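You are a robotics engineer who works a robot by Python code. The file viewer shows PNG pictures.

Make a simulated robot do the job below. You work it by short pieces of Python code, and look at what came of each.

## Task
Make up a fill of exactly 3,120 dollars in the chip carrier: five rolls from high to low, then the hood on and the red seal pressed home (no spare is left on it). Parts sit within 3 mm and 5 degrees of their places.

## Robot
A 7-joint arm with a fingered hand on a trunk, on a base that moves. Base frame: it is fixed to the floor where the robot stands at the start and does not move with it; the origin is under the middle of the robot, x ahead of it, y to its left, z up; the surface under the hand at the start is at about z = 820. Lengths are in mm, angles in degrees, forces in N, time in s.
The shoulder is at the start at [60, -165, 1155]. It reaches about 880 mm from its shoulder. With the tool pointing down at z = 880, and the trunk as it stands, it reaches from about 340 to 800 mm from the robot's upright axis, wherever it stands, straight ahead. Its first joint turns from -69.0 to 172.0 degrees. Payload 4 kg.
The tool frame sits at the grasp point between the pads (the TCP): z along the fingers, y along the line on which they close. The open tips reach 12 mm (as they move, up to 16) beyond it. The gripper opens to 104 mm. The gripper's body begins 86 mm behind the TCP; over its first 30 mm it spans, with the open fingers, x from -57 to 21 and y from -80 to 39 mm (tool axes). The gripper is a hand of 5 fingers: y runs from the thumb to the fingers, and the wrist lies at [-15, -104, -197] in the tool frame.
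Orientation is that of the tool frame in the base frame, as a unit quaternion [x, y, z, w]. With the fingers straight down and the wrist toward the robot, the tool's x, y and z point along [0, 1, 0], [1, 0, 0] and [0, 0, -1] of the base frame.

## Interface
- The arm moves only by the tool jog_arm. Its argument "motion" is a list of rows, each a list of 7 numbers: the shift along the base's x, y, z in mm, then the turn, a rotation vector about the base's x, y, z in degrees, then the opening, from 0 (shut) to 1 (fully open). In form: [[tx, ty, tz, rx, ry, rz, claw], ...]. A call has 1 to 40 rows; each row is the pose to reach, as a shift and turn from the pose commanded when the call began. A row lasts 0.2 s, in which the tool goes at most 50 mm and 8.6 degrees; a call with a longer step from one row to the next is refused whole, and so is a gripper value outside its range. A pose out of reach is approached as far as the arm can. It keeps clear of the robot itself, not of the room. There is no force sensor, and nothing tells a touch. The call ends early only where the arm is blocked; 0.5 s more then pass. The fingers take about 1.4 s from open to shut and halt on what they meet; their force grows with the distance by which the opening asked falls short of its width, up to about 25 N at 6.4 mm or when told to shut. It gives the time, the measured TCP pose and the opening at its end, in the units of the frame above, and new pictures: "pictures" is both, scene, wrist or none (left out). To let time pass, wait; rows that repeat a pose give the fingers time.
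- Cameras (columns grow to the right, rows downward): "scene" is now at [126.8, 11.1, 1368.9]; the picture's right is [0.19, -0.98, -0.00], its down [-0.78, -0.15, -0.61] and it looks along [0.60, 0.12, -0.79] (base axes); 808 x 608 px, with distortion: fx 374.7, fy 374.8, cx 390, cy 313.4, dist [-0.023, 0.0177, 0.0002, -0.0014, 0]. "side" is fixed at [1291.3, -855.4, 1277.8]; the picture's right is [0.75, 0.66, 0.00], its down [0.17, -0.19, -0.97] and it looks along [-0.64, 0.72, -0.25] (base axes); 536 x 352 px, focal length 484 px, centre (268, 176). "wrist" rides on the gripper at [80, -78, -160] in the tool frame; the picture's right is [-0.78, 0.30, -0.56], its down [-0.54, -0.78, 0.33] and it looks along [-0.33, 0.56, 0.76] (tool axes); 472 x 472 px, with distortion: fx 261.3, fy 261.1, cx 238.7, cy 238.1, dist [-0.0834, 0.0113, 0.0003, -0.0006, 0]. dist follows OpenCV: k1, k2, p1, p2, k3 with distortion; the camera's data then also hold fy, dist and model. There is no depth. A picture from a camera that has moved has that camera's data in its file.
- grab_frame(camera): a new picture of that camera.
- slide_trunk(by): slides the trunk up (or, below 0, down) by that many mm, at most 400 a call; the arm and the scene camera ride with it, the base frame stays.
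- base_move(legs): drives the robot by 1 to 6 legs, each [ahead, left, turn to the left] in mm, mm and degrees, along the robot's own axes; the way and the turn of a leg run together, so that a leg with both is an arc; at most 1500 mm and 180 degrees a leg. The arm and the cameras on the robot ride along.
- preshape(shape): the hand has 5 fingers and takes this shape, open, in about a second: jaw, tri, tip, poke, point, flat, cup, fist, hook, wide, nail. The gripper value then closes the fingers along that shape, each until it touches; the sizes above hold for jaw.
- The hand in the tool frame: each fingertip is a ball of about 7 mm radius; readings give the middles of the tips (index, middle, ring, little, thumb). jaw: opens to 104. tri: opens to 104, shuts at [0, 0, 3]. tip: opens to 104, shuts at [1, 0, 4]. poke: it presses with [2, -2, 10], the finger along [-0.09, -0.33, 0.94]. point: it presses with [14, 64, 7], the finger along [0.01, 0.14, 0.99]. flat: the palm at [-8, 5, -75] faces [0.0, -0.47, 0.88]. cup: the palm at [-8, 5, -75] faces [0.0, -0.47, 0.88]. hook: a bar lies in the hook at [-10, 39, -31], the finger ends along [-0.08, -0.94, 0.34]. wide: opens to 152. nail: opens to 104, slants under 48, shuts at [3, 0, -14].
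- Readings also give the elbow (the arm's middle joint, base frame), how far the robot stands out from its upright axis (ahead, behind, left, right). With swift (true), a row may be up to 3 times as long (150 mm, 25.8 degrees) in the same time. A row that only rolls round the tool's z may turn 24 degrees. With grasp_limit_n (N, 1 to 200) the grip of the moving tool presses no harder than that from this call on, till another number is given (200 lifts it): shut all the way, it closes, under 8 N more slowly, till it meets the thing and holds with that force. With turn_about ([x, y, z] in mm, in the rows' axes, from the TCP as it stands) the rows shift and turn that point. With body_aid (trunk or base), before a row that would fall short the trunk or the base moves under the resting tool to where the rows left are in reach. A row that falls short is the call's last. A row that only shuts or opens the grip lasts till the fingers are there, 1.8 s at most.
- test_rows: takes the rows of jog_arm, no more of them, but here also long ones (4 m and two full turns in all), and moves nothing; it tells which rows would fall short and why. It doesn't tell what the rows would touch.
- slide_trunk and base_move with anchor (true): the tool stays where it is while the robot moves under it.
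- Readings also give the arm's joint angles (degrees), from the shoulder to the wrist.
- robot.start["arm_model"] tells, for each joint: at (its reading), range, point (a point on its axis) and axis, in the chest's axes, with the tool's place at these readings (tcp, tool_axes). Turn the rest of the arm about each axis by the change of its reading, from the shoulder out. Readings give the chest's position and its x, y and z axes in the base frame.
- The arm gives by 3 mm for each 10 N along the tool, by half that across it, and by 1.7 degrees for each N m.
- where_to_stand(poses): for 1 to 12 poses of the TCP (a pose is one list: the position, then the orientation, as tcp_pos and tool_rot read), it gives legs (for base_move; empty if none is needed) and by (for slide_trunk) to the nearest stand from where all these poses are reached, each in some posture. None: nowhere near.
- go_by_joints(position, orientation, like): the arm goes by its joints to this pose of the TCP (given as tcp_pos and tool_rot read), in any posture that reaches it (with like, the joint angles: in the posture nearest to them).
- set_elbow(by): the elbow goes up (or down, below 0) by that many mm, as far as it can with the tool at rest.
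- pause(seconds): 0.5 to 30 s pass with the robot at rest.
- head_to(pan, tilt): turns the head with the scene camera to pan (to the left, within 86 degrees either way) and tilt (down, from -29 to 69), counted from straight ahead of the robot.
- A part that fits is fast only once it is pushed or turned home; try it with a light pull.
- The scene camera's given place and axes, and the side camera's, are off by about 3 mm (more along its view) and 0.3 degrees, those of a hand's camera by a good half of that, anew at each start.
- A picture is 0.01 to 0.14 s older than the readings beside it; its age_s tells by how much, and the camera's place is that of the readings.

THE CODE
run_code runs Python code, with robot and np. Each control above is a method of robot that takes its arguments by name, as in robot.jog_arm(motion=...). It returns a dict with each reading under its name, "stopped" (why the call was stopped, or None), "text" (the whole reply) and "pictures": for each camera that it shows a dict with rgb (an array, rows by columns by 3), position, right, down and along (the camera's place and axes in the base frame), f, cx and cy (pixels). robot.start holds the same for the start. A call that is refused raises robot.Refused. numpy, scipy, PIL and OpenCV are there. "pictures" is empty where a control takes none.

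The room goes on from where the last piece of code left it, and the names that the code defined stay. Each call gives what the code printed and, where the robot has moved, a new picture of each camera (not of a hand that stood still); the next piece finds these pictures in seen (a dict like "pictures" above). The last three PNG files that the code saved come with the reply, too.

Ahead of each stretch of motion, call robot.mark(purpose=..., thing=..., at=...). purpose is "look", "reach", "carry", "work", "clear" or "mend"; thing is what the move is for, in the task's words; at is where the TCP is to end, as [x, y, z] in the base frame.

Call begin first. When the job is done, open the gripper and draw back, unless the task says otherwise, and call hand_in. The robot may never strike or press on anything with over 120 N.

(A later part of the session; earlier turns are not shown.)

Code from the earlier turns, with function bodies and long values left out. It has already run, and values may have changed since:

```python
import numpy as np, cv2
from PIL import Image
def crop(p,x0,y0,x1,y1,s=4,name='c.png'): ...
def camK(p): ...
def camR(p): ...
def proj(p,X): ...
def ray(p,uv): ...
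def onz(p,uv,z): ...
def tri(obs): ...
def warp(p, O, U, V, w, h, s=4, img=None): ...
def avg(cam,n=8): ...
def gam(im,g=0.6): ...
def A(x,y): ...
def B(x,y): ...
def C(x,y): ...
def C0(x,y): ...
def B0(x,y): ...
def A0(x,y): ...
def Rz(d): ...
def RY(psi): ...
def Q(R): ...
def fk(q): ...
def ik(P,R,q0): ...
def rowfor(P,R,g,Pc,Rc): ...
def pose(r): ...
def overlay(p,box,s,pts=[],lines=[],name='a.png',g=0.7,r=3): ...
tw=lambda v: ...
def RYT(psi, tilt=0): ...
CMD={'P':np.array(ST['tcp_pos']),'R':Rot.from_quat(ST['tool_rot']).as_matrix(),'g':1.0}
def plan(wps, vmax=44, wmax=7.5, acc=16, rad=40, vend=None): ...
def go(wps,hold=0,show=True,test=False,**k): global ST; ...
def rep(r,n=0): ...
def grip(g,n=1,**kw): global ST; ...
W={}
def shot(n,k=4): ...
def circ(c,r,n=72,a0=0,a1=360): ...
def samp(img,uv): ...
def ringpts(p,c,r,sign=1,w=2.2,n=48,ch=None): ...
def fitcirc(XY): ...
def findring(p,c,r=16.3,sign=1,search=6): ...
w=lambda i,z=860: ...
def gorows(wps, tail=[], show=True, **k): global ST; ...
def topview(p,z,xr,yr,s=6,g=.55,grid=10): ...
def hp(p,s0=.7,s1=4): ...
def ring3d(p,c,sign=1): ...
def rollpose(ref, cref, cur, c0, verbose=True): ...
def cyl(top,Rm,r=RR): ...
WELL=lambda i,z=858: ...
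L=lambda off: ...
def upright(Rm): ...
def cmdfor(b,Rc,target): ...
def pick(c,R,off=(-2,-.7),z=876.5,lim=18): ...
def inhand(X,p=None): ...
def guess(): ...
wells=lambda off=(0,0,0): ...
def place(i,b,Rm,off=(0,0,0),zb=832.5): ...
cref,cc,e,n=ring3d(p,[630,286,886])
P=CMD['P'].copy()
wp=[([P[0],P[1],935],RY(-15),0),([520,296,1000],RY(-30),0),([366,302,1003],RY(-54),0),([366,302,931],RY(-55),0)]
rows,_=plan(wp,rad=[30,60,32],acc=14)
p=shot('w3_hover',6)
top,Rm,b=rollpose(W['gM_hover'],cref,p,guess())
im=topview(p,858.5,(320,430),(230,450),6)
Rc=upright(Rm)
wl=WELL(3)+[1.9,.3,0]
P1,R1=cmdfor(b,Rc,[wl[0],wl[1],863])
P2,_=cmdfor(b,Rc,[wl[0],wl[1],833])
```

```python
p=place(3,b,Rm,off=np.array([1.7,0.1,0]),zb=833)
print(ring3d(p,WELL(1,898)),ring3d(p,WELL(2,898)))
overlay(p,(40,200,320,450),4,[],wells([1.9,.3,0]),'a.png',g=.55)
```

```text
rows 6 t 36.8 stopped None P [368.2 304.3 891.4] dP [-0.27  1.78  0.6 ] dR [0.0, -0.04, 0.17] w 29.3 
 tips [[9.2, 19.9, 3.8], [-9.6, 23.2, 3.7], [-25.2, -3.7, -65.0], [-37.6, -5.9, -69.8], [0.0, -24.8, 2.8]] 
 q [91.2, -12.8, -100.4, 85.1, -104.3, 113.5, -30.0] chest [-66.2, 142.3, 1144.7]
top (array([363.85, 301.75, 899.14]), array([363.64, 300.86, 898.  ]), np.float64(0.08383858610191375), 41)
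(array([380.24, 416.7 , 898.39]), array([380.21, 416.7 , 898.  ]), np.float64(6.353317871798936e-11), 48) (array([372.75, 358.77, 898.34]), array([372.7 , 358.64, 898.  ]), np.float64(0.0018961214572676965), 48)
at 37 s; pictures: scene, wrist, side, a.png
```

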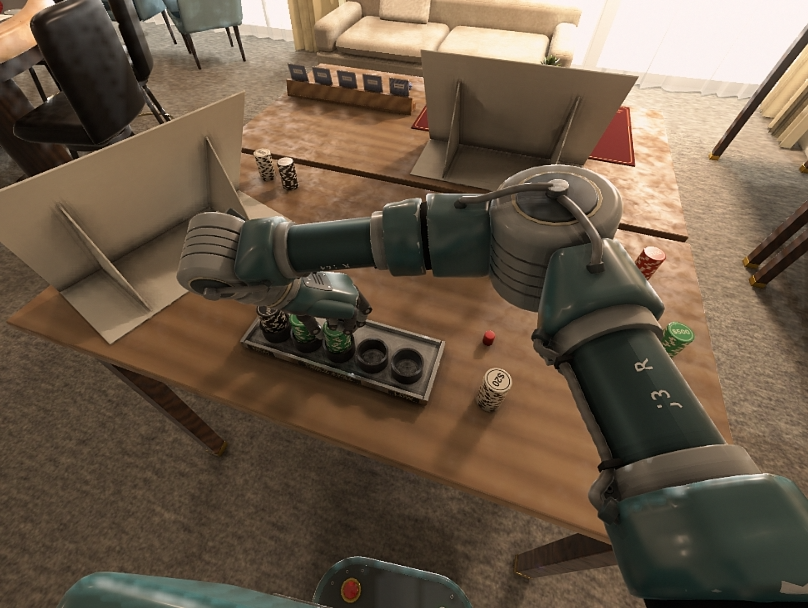

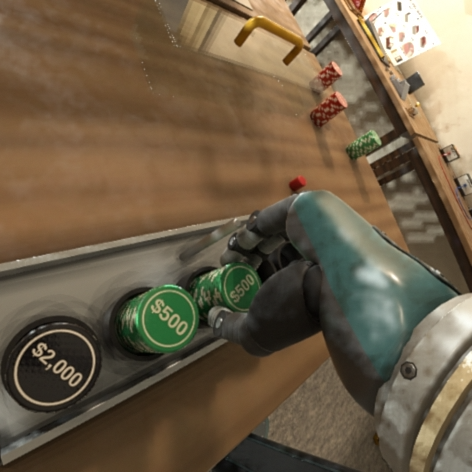

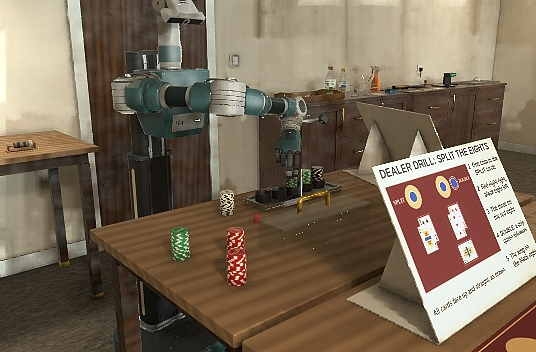

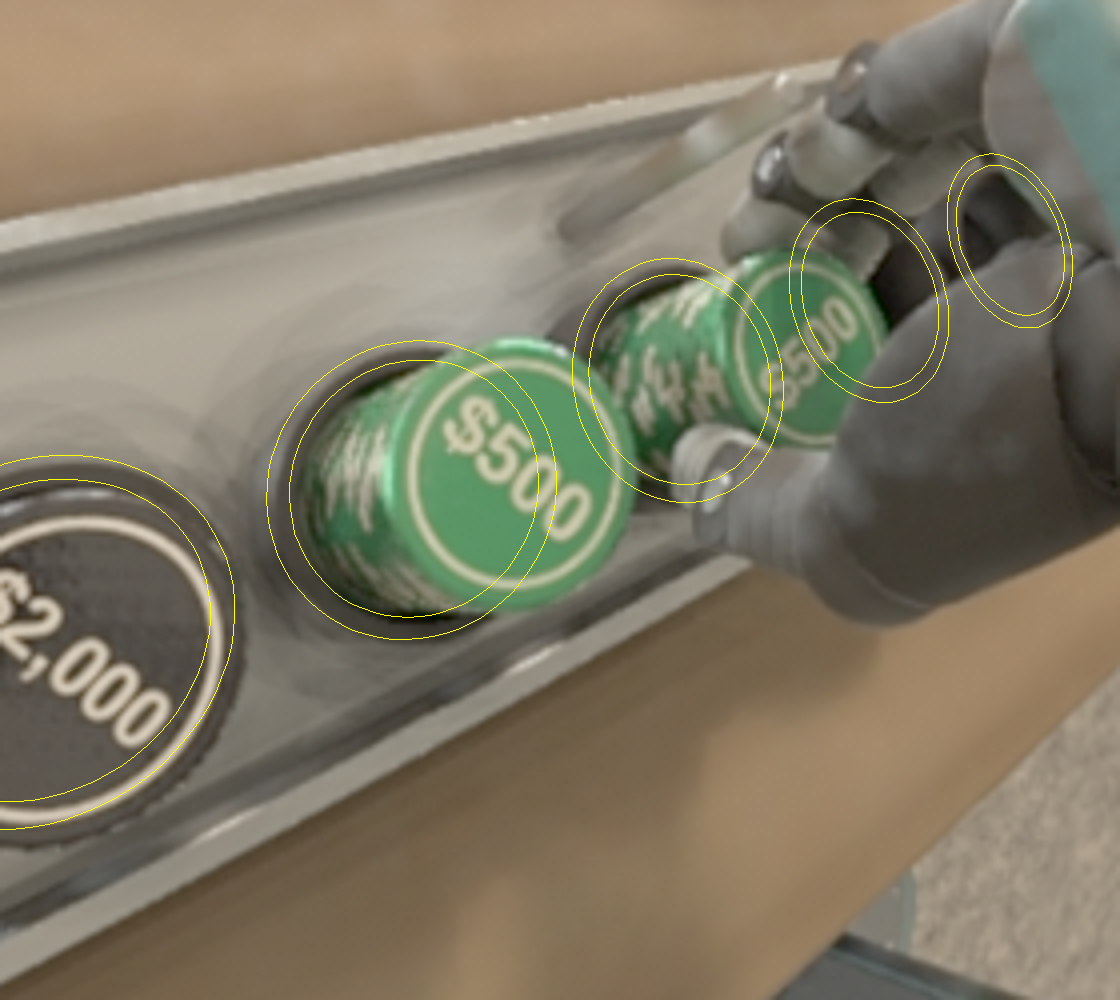

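```python
robot.mark(purpose="clear",thing="second $500 roll",at=[368,303,940])
r=robot.jog_arm(motion=[[0,0,-.7,0,0,0,.47]]); CMD['P']=CMD['P']+[0,0,-.7]; CMD['g']=.47; ST=r; rep(r)
robot.mark(purpose="reach",thing="$100 roll",at=[559,-139,877])
P=CMD['P'].copy()
wp=[([P[0],P[1],958],CMD['R'],.48),([540,-95,958],RY(-10),.6),([559.5,-139,918],RY(-8),.6)]
go(wp,rad=[22,35],acc=14)
p=shot('r1_hover')
cref,cc,e,n=ring3d(p,[559,-140,886]);print(cref,cc,e,n)
crop(gam(p['rgb'],.7),0,50,400,472,3,'a.png')
```

```text
rows 0 t 38.4 stopped None P [367.5 305.5 890.1] dP [-0.97  2.98 -0.  ] dR [0.0, -0.04, 0.17] w 48.6 
 tips [[8.8, 32.5, 3.6], [-8.8, 30.9, 3.7], [-25.2, -6.4, -56.8], [-36.7, -7.6, -63.2], [0.4, -33.6, 3.1]] 
 q [91.2, -13.0, -100.5, 84.8, -104.3, 113.4, -30.2] chest [-66.6, 142.2, 1144.8]
rows 16 t 42.7 stopped None P [ 559.9 -139.4  919. ] dP [ 0.4 -0.4  1. ] dR [0.1, 0.24, 0.13] w 61.3 
 tips [[9.3, 37.8, 3.6], [-8.8, 38.5, 3.4], [-24.8, -6.8, -56.1], [-36.0, -7.5, -61.7], [0.3, -37.4, 2.9]] 
 q [107.4, 56.9, -118.0, 95.2, -112.9, 51.7, -122.9] chest [-66.2, 137.7, 1142.3]
[ 558.68 -140.36  887.15] [ 559.06 -140.89  886.  ] 0.009431538022438346 47
at 43 s; pictures: scene, wrist, side, a.png
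```

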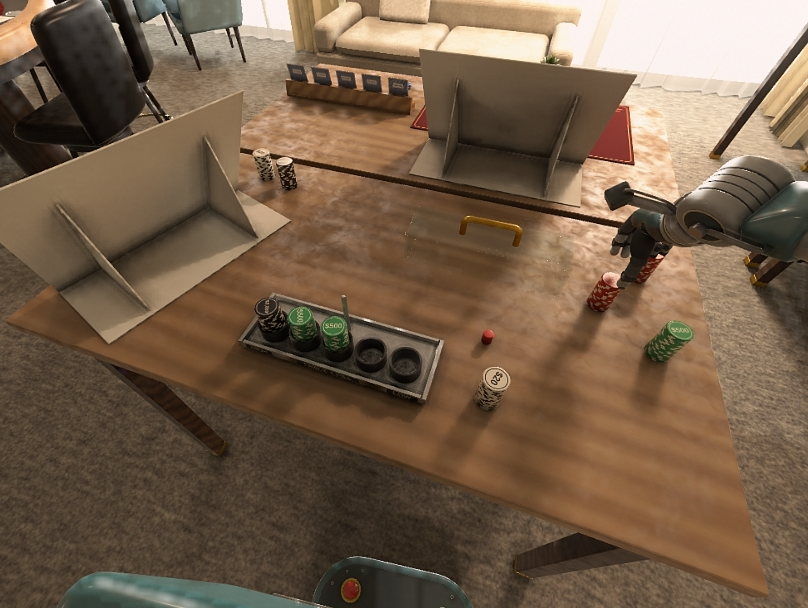

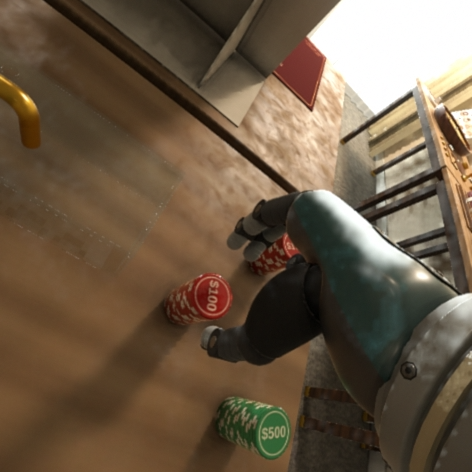

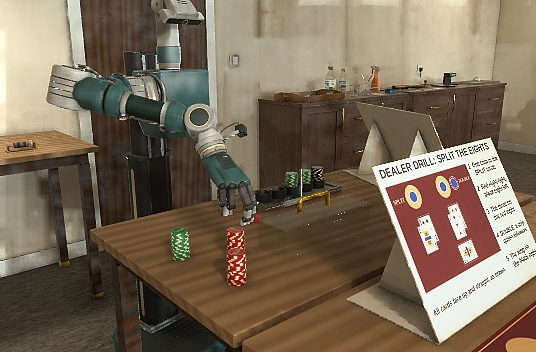

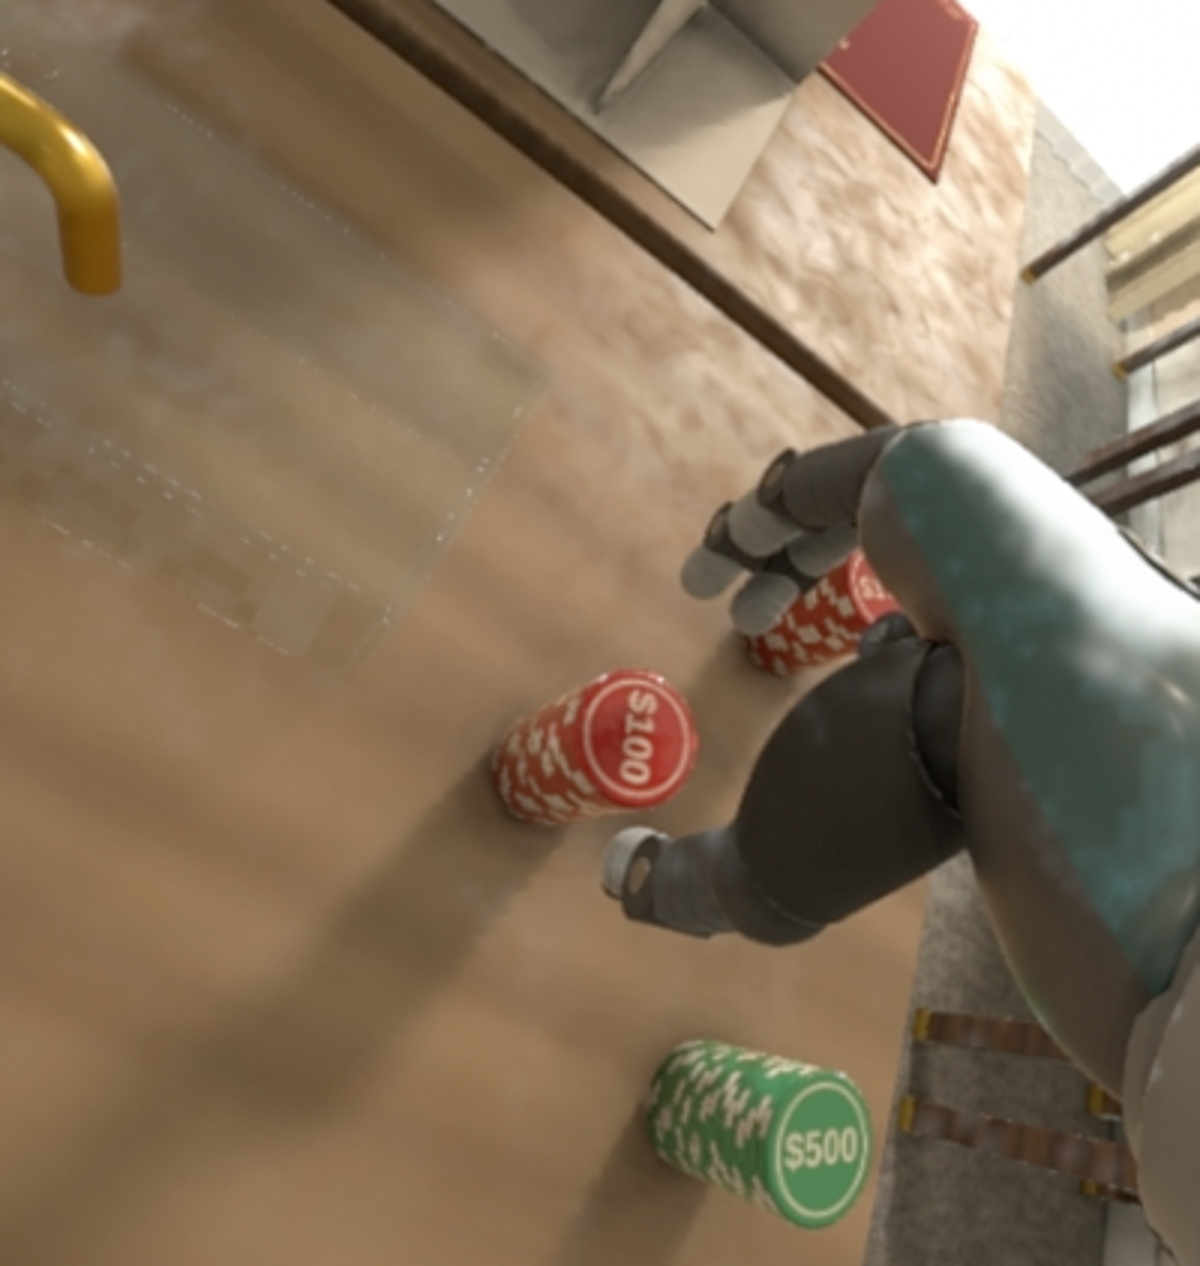

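```python
pick([558.8,-140.5],RY(-8),off=(-2,0))
p=shot('r1_grip')
top,Rm,b=rollpose(W['r1_hover'],cref,p,cref); print(inhand(top),inhand(b),ring3d(p,cref))
assert 27<ST['width']<36 and np.linalg.norm(inhand(top)[:2])<6
robot.mark(purpose="carry",thing="$100 roll",at=[357,246,889])
P=CMD['P'].copy()
wp=[([P[0],P[1],935],RY(-8),0),([490,-80,965],RY(-6),0),([365,215,950],RY(0),0),([357,245.5,931],RY(0),0)]
go(wp,rad=[28,50,30],acc=14,vend=12)
p=shot('w4_hover',6)
top,Rm,b=rollpose(W['r1_hover'],cref,p,guess()); print(inhand(top),inhand(b),ring3d(p,top))
for i in (1,2,3): print(ring3d(p,WELL(i,898))[0]-WELL(i,898))
overlay(p,(60,160,320,430),4.5,[],cyl(top,Rm)+wells(),'a.png',g=.55)
```

```text
rows 6 t 45.3 stopped None P [ 557.6 -137.   876.7] dP [-1.08  1.12  1.2 ] dR [0.1, 0.24, 0.13] w 32.8 
 tips [[7.8, 21.2, 3.3], [-9.4, 24.2, 2.7], [-24.9, -6.8, -59.2], [-35.9, -8.3, -64.6], [-0.2, -23.4, 3.4]] 
 q [102.5, 56.3, -118.7, 94.8, -118.1, 48.2, -118.6] chest [-66.1, 137.7, 1142.3]
top [ 557.34 -140.76  885.96] tilt [0.71 0.25] yaw 0.8 bottom [ 557.06 -139.94  819.96] rms side/top 0.52 0.77
[-3.75  0.22 -9.26] [-3.05  0.11 56.73] (array([ 557.51, -141.07,  885.57]), array([ 556.83, -140.09,  887.15]), np.float64(0.0494869707175436), 39)
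rows 15 t 49.1 stopped None P [356.1 246.8 929.8] dP [-0.9  1.3 -1.2] dR [0.32, 0.0, -0.08] w 30.2 
 tips [[8.0, 19.7, 3.6], [-8.8, 24.3, 4.3], [-25.3, -4.6, -65.8], [-37.3, -5.1, -71.1], [-0.2, -23.4, 3.4]] 
 q [105.9, 10.1, -106.0, 120.5, -118.1, 84.6, -65.0] chest [-65.8, 141.3, 1141.9]
top [355.53 242.16 940.06] tilt [2.08 0.47] yaw 1.2 bottom [355.   244.56 874.1 ] rms side/top 0.73 0.83
[ -4.58  -0.56 -10.28] [-2.56 -1.1  55.68] (array([356.42, 241.23, 938.35]), array([355.54, 242.17, 940.06]), np.float64(0.10329915219052577), 36)
[-0.94 -1.27  0.19]
[-0.7  -2.05  0.46]
[-1.04 -1.2   0.42]
at 49 s; pictures: scene, wrist, side, a.png
```

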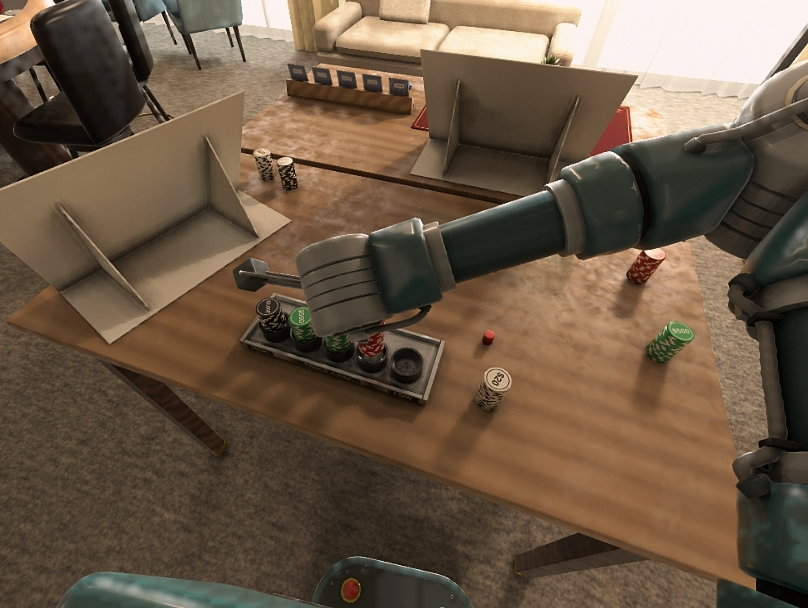

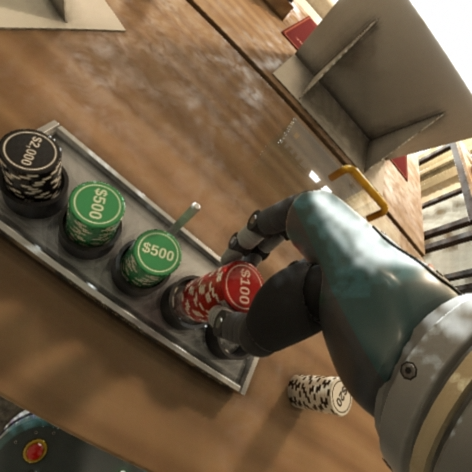

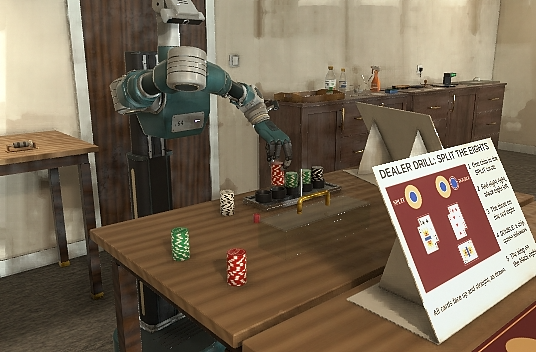

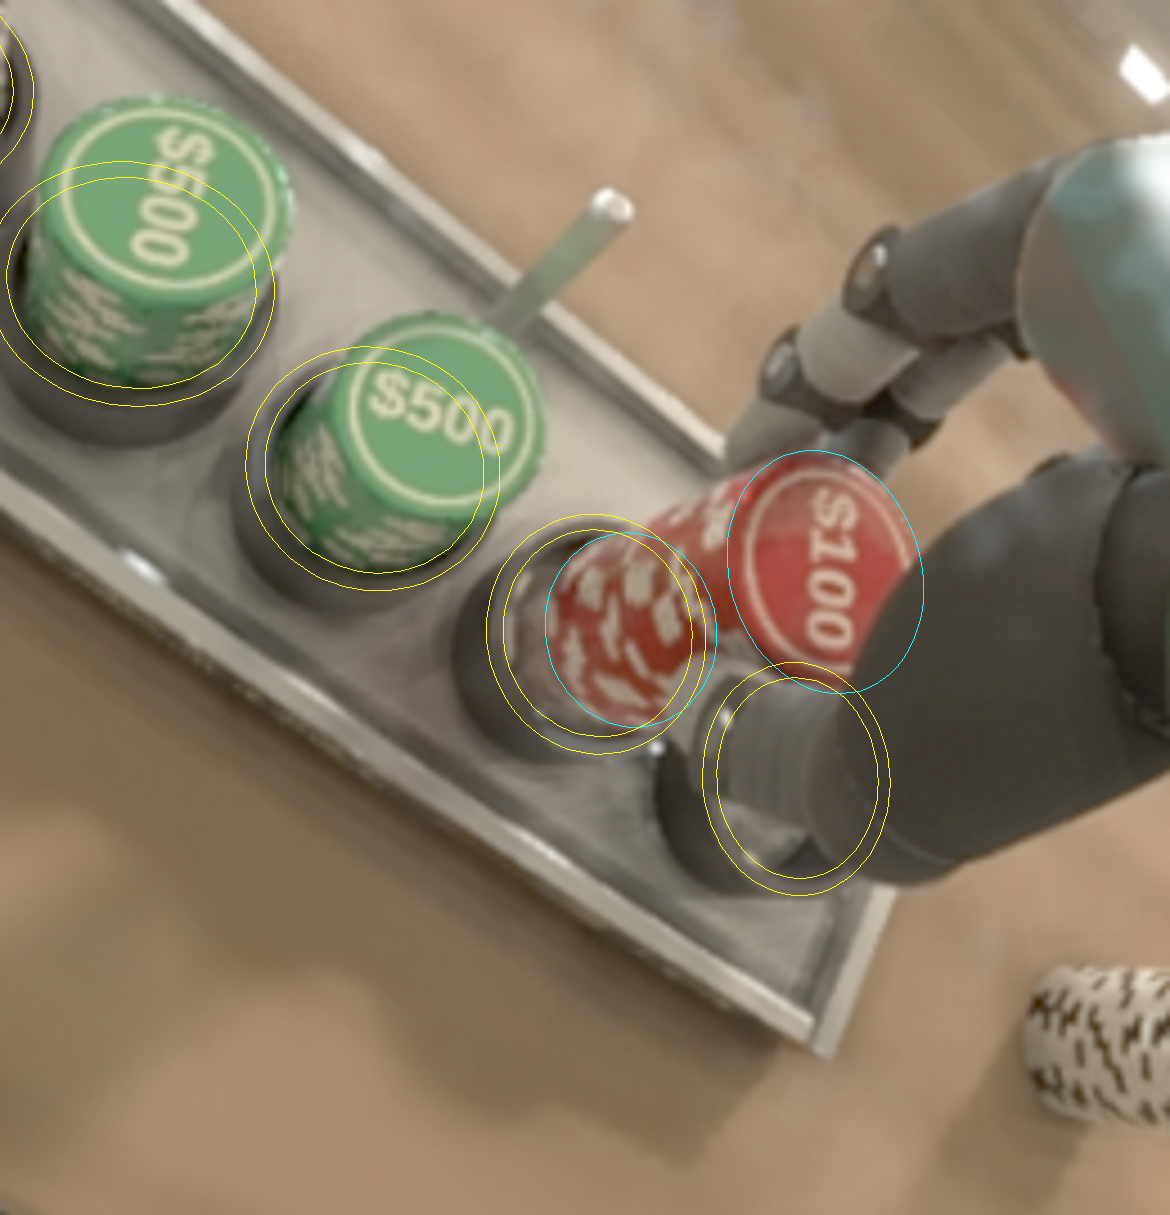

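```python
p=place(4,b+[.3,-.3,-.6],Rm,off=np.array([-.1,-1.2,0]),zb=832.5)
for i in (2,3): print(ring3d(p,WELL(i,898))[0])
overlay(p,(60,160,320,430),4,[],wells([-.1,-1.2,0]),'a.png',g=.55)
```

```text
rows 6 t 50.8 stopped None P [356.8 247.1 891. ] dP [-1.   -0.23  1.13] dR [0.14, -0.02, 0.0] w 30.2 
 tips [[8.0, 19.7, 3.6], [-8.8, 24.3, 4.3], [-25.3, -4.6, -65.8], [-37.3, -5.1, -71.1], [-0.2, -23.4, 3.4]] 
 q [102.5, 7.0, -110.4, 118.4, -122.4, 84.6, -63.3] chest [-65.8, 141.4, 1141.9]
top (array([358.26, 244.02, 900.61]), array([359.65, 242.45, 898.  ]), np.float64(0.004441003710367042), 33)
[372.84 358.48 898.55]
[364.58 302.06 898.64]
at 51 s; pictures: scene, wrist, side, a.png
```

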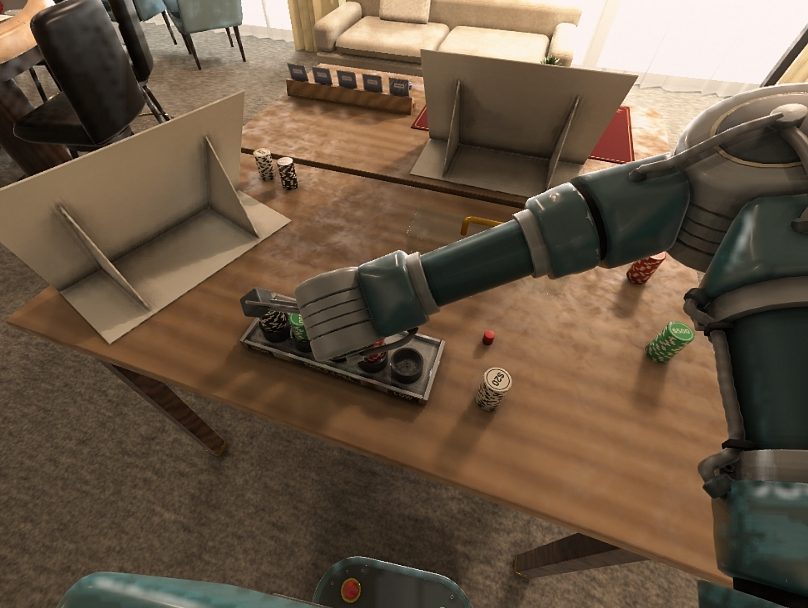

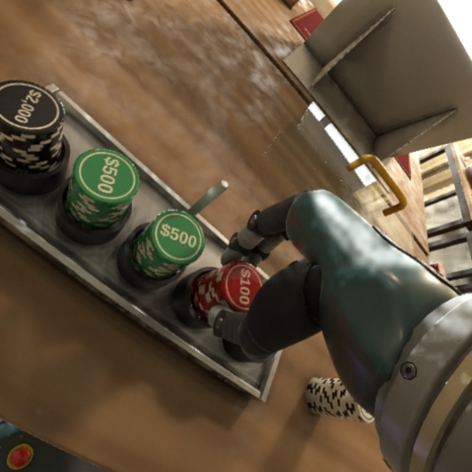

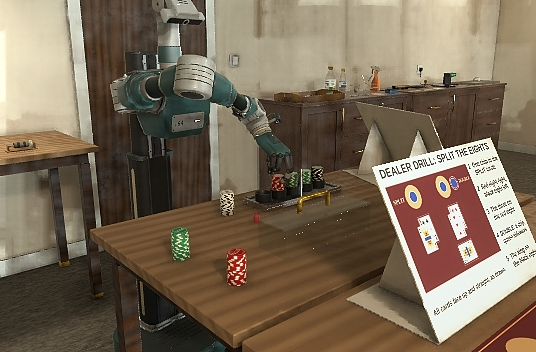

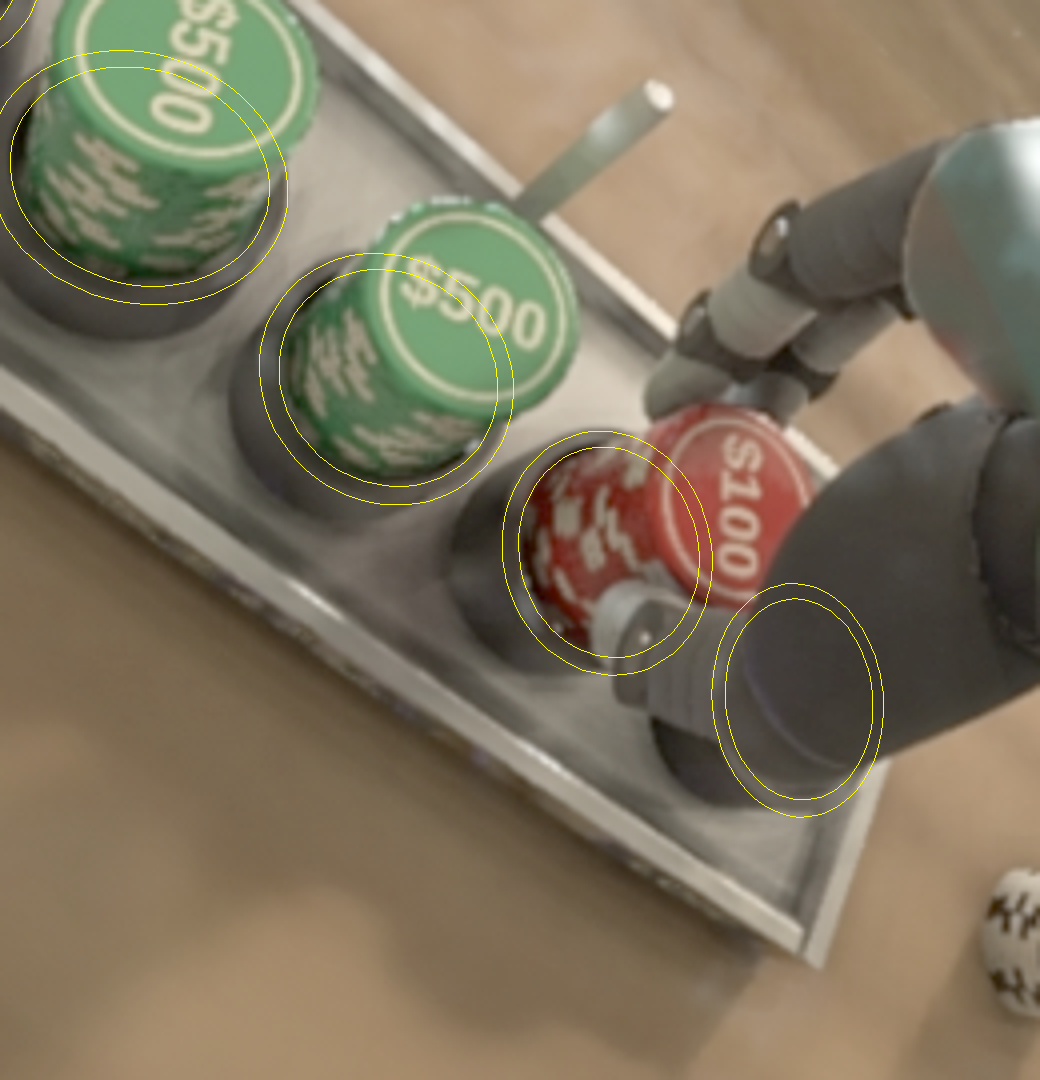

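```python
def setdown(dz,g=.5):
    global ST
    r=robot.jog_arm(motion=[[0,0,-dz,0,0,0,0],[0,0,-dz,0,0,0,g]]); CMD['P']=CMD['P']+[0,0,-dz]; CMD['g']=g; ST=r; rep(r)
setdown(2.0)
robot.mark(purpose="reach",thing="$20 roll",at=[328,56,877])
P=CMD['P'].copy()
wp=[([P[0],P[1],940],CMD['R'],.52),([331,80,938],RY(5),.6),([328,55,918],RY(5),.6)]
go(wp+[([328,55,876],RY(5),.6)],rad=[22,20,5],acc=14,test=True)
go(wp,rad=[22,20],acc=14)
p=shot('wh_hover')
cref,cc,e,n=ring3d(p,[327.5,54.3,886],sign=-1);print(cref,cc,e,n)
crop(gam(p['rgb'],.7),0,100,350,472,3,'a.png')
```

```text
rows 0 t 52.5 stopped None P [356.4 249.3 889.4] dP [-1.4   1.97  1.53] dR [0.14, -0.02, 0.0] w 51.9 
 tips [[7.7, 33.3, 3.9], [-7.7, 32.7, 4.2], [-25.6, -6.3, -55.2], [-36.7, -8.4, -62.1], [0.5, -33.2, 2.7]] 
 q [102.3, 6.9, -110.6, 118.3, -122.6, 84.5, -63.1] chest [-66.0, 141.4, 1141.9]
10 every row is in reach
rows 9 t 54.8 stopped None P [329.8  59.9 921.5] dP [1.8 4.9 3.5] dR [0.23, 0.25, -0.06] w 61.6 
 tips [[8.9, 38.2, 4.8], [-7.7, 37.8, 4.1], [-24.8, -7.0, -55.3], [-36.7, -8.4, -62.1], [-0.4, -38.8, 3.7]] 
 q [110.7, 48.6, -117.8, 144.0, -130.1, 74.3, -81.0] chest [-66.2, 138.7, 1144.1]
[326.96  55.1  886.52] [327.18  54.89 886.  ] 0.011248989258448638 48
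at 55 s; pictures: scene, wrist, side, a.png
```

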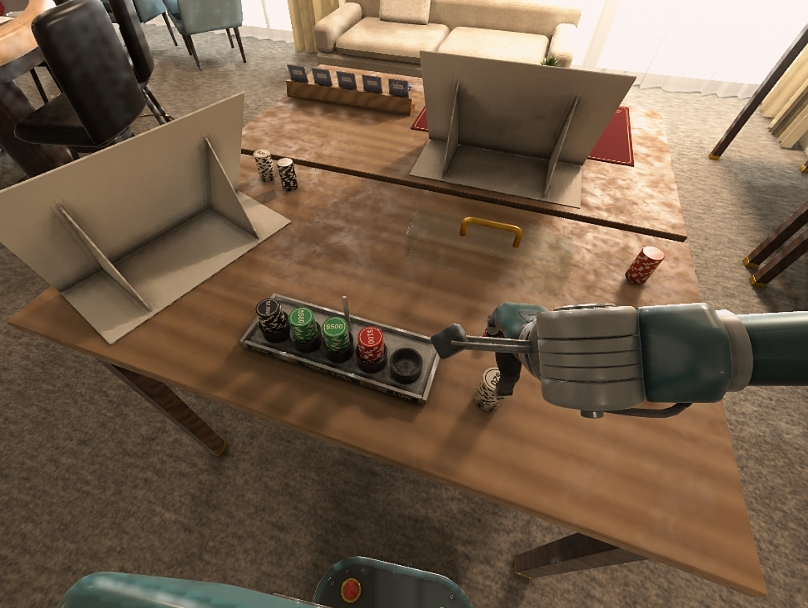

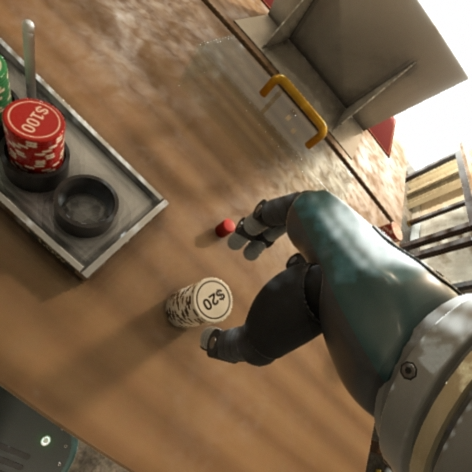

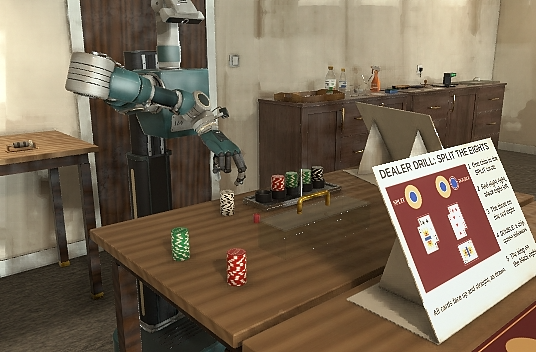

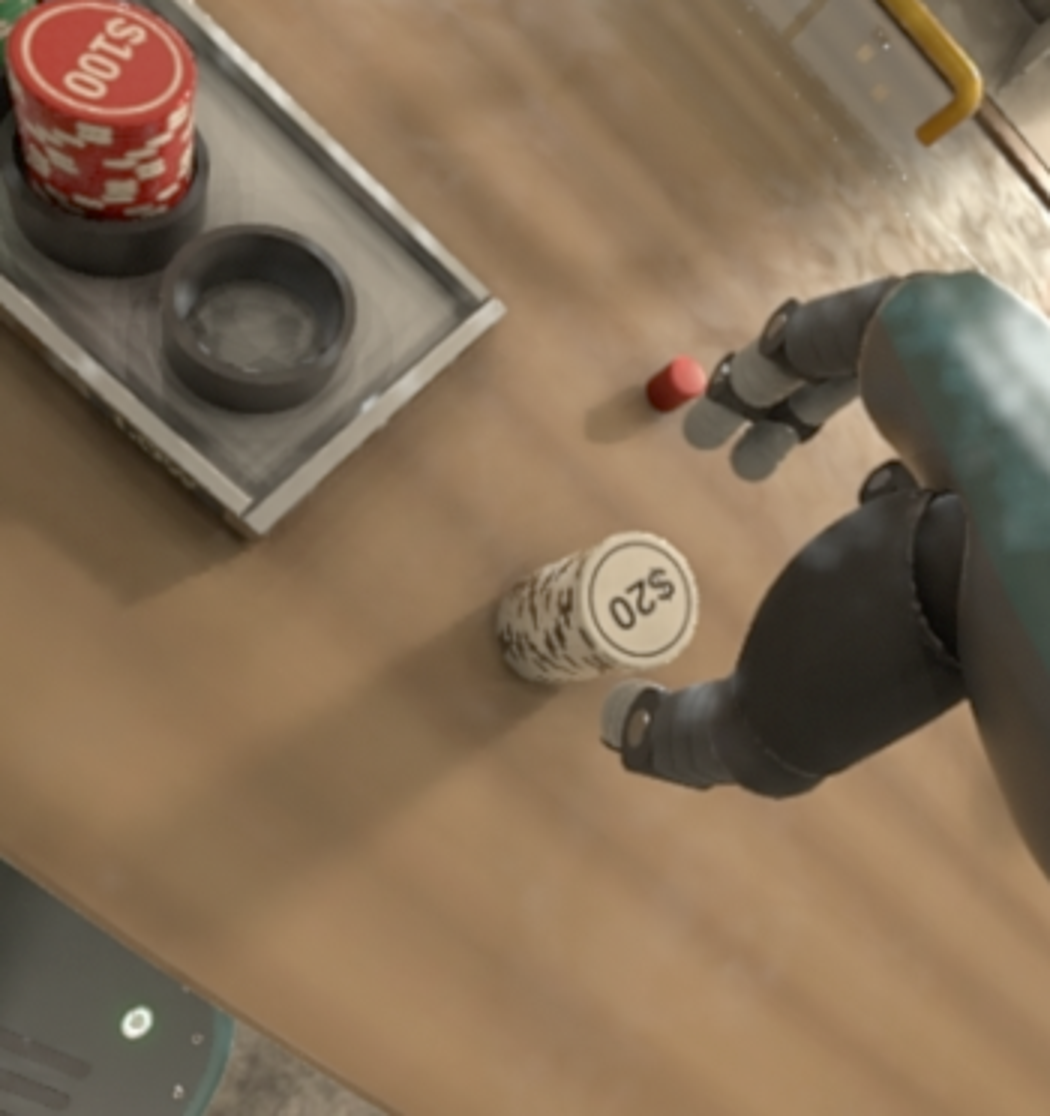

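```python
print(ST['text'])
print(robot.test_rows(motion=[[0,0,0,0,0,0,.6]])['text'])
print([CMD['P']+CMD['R']@np.array(t) for t in ST['fingertips']])
for psi in (5,15,25,35):
    q,e=ik(np.array([327,56,876.])-np.array(ST['chest position']),RY(psi),np.array(ST['joint angles'])); print(psi,q,e)
    q,e=ik(np.array([327,56,935.])-np.array(ST['chest position']),RY(psi),np.array(ST['joint angles'])); print(psi,q,e)
print(ring3d(p,WELL(4,898)))
```

```text
time_s: 54.8
tcp_pos: [329.8, 59.9, 921.5]
tool_rot: [0.676, 0.737, 0.0, -0.003]
width: 61.6
shape: tri
fingertips: [[8.9, 38.2, 4.8], [-7.7, 37.8, 4.1], [-24.8, -7.0, -55.3], [-36.7, -8.4, -62.1], [-0.4, -38.8, 3.7]]
joint angles: [110.7, 48.6, -117.8, 144.0, -130.1, 74.3, -81.0]
elbow: [217.1, -264.9, 1217.3]
out of reach, approached as far as the arm can: row 9 (row 9: joint 4 at its end (1 is at the shoulder); short by 8.0 mm and 0.0 degrees)
joints allow a turn about the tool's z of: [290.0, -50.0]
trunk travel left (down, up): [-639.0, 271.0]
robot x, y, heading: [-69.9, 143.1, -0.2]
stands out: [469.0, 240.0, 240.0, 486.0]
chest position: [-66.2, 138.7, 1144.1]
chest axes: [[1.0, 0.0003, -0.002], [-0.0003, 1.0, 0.0024], [0.002, -0.0024, 1.0]]
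head pan, tilt: [11.2, 52.3]
every row is in reach
fingertips at the last pose, as now bent (base frame): [[367.0, 74.0, 918.0], [368.0, 58.0, 918.0], [325.0, 37.0, 977.0], [325.0, 25.0, 984.0], [291.0, 59.0, 919.0]]
[array([365.28,  67.2 , 913.2 ]), array([366.33,  50.62, 913.9 ]), array([323.19,  29.68, 973.3 ]), array([322.83,  17.71, 980.1 ]), array([289.38,  51.22, 914.3 ])]
5 [  81.71   53.72  -99.36  142.61 -142.86   82.36  -90.4 ] 0.010707036388400284
5 [  85.86   54.17  -88.83  144.   -129.68   87.33  -94.53] 2.241132674746022
15 [  74.73   58.13  -91.58  142.2  -141.86   75.72 -105.04] 0.01018325583806318
15 [  87.88   58.51  -91.01  144.   -128.23   77.69 -105.27] 0.340760562663003
25 [  71.21   61.45  -87.18  141.   -138.01   68.06 -118.63] 0.009068071729008184
25 [  85.78   62.05  -88.66  142.83 -124.84   70.21 -118.55] 0.00948465266411409
35 [  72.49   63.96  -87.83  139.07 -131.89   59.87 -131.61] 0.007420197047341884
35 [  85.01   64.65  -87.68  140.84 -119.2    63.2  -132.52] 0.007755158785838417
(array([355.05, 243.28, 897.85]), array([354.95, 243.18, 898.  ]), np.float64(0.0048871459692465535), 48)
at 55 s; pictures: scene, wrist, side
```

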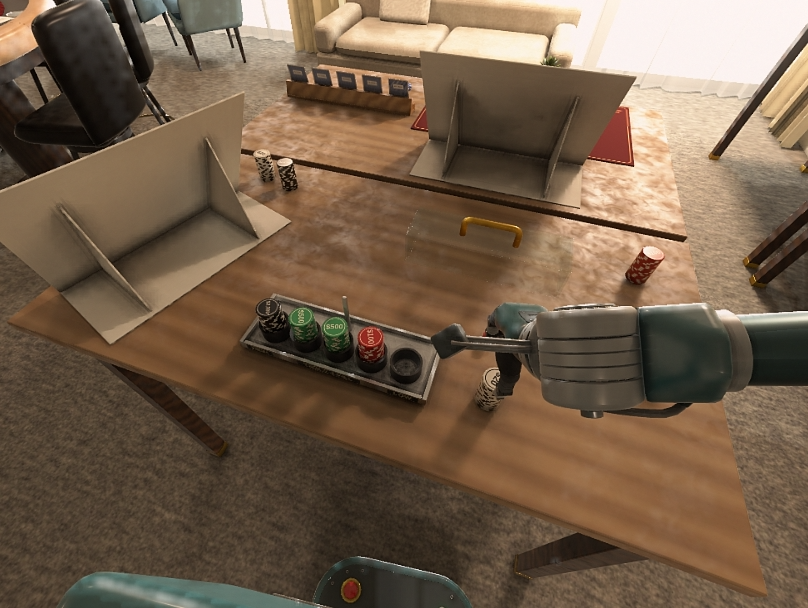

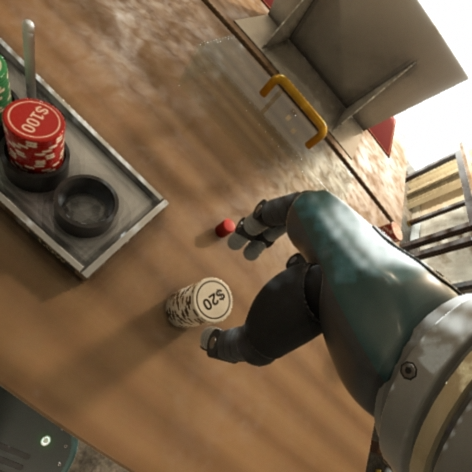

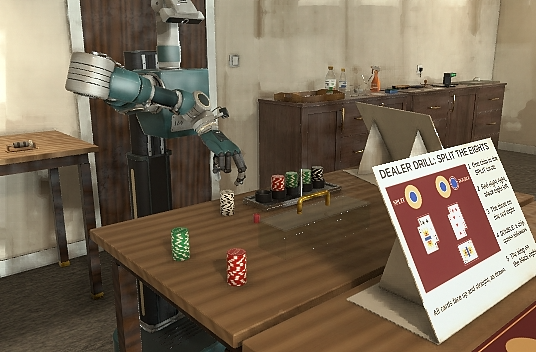

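```python
CMD['P']=np.array([329.8,61.,922.])
R=RY(30); dP=pose(ST)[0]-CMD['P']
tgt=np.array([327.1,55,876.5])-R@[-2,0,0]-dP*.6
wp=[(tgt+[0,0,22],RY(24),.58),(tgt,R,.52)]
go(wp,rad=10,acc=11,test=True)
gorows(wp,tail=[0.,0.],rad=10,acc=11,grasp_limit_n=18)
print('short' in ST['text'])
p=shot('wh_grip')
top,Rm,b=rollpose(W['wh_hover'],cref,p,cref); print(inhand(top),inhand(b),ring3d(p,cref,-1))
P=CMD['P'].copy()
wp=[([P[0],P[1],935],RY(30),0),([345,160,942],RY(15),0),([349,189,931],RY(10),0)]
go(wp,rad=[30,20],acc=14,test=True)
overlay(p,(150,220,300,370),6,[],cyl(top,Rm),'a.png')
```

```text
7 every row is in reach
rows 9 t 58.1 stopped None P [326.7  57.3 877.6] dP [ 0.6  -0.09  0.8 ] dR [-0.04, 0.16, -0.0] w 32.3 
 tips [[10.2, 19.1, 4.3], [-9.7, 23.7, 4.2], [-24.8, -7.1, -57.2], [-36.2, -7.4, -64.1], [0.3, -23.8, 2.6]] 
 q [106.4, 56.9, -124.8, 140.9, -138.3, 52.5, -108.1] chest [-66.2, 138.4, 1144.1]
False
top [327.21  54.41 885.46] tilt [0.21 0.14] yaw -26.9 bottom [327.05  54.66 819.46] rms side/top 0.55 0.89
[-2.75 -1.02 -7.86] [-2.5  -0.86 58.14] (array([326.45,  54.48, 886.75]), array([326.61,  54.43, 886.52]), np.float64(0.013561245936797306), 36)
8 every row is in reach
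at 58 s; pictures: scene, wrist, side, a.png
```

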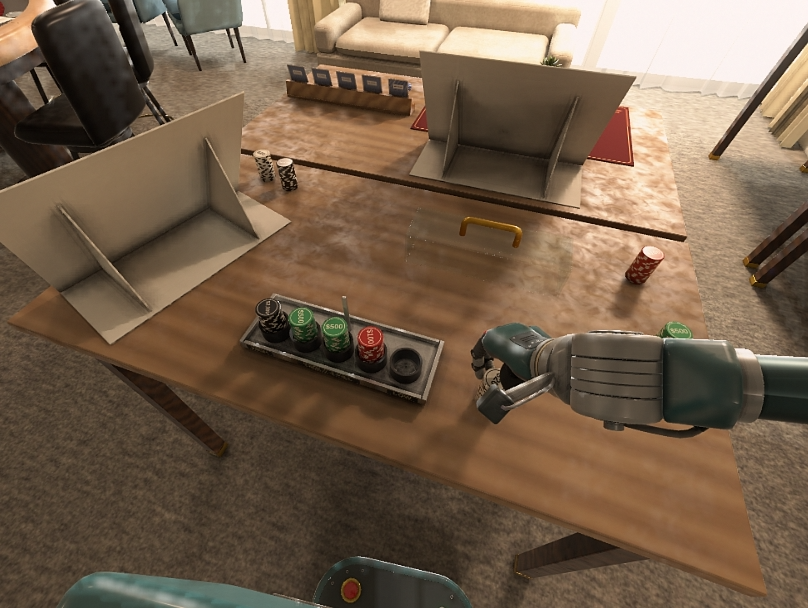

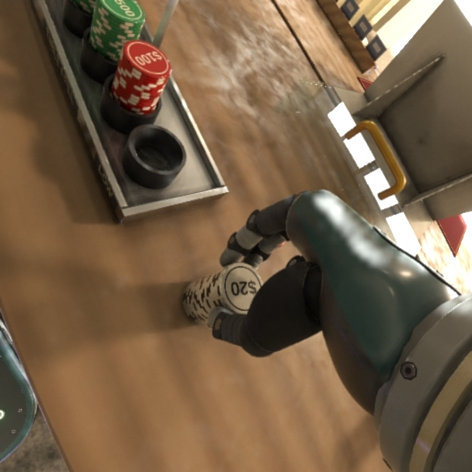

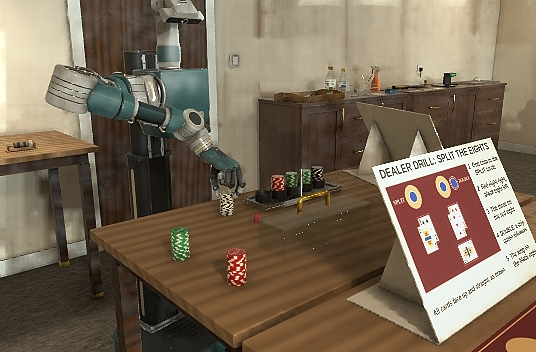

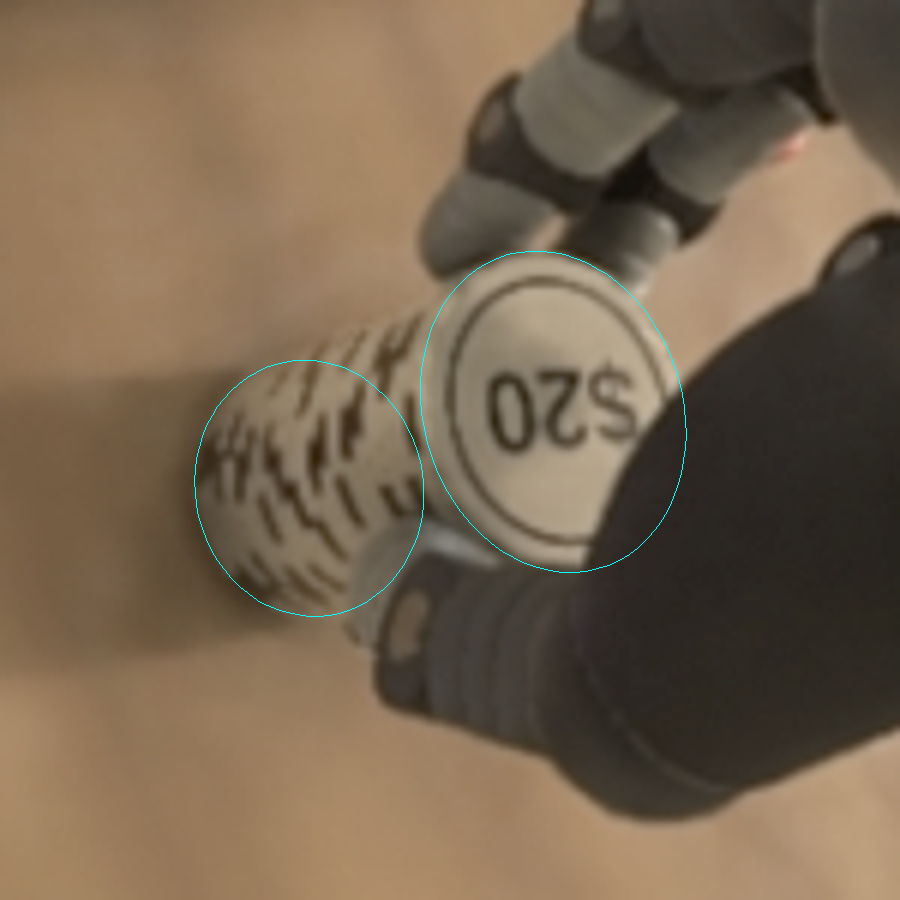

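```python
robot.mark(purpose="carry",thing="$20 roll",at=[349,189,891])
wp=[([P[0],P[1],937],RY(30),0),([345,160,942],RY(17),0),([348.5,189,932],RY(15),0)]
go(wp,rad=[30,20],acc=14,vend=12)
print('short' in ST['text'])
p=shot('w5_hover',6)
cg=np.array([326.6,54.45,886.5])
top,Rm,b=rollpose(W['wh_grip'],cg,p,guess()); print(inhand(top),inhand(b),ring3d(p,top,-1))
for i in (2,3,4): print(ring3d(p,WELL(i,898))[0]-WELL(i,898))
overlay(p,(60,160,320,430),4.5,[],cyl(top,Rm)+wells(),'a.png',g=.55)
```

```text
rows 8 t 60.1 stopped None P [348.6 190.6 932.4] dP [0.1 1.6 0.4] dR [-0.11, 0.23, -0.05] w 29.8 
 tips [[9.5, 18.1, 4.1], [-9.7, 23.7, 4.2], [-24.9, -5.4, -65.3], [-36.7, -6.5, -70.3], [0.1, -23.4, 2.6]] 
 q [109.2, 24.7, -109.9, 130.9, -122.8, 72.7, -80.0] chest [-66.7, 140.3, 1142.5]
False
top [348.53 184.6  938.97] tilt [1.46 0.78] yaw 0.7 bottom [347.63 186.28 872.99] rms side/top 0.48 0.37
[-5.78 -1.64 -6.55] [-3.87 -1.79 59.42] (array([348.26, 184.76, 939.64]), array([348.68, 184.48, 938.97]), np.float64(0.09469303520961692), 36)
[-2.36 -1.65 -0.02]
[-2.76 -0.74 -0.02]
[-2.07 -1.03  0.08]
at 60 s; pictures: scene, wrist, side, a.png
```

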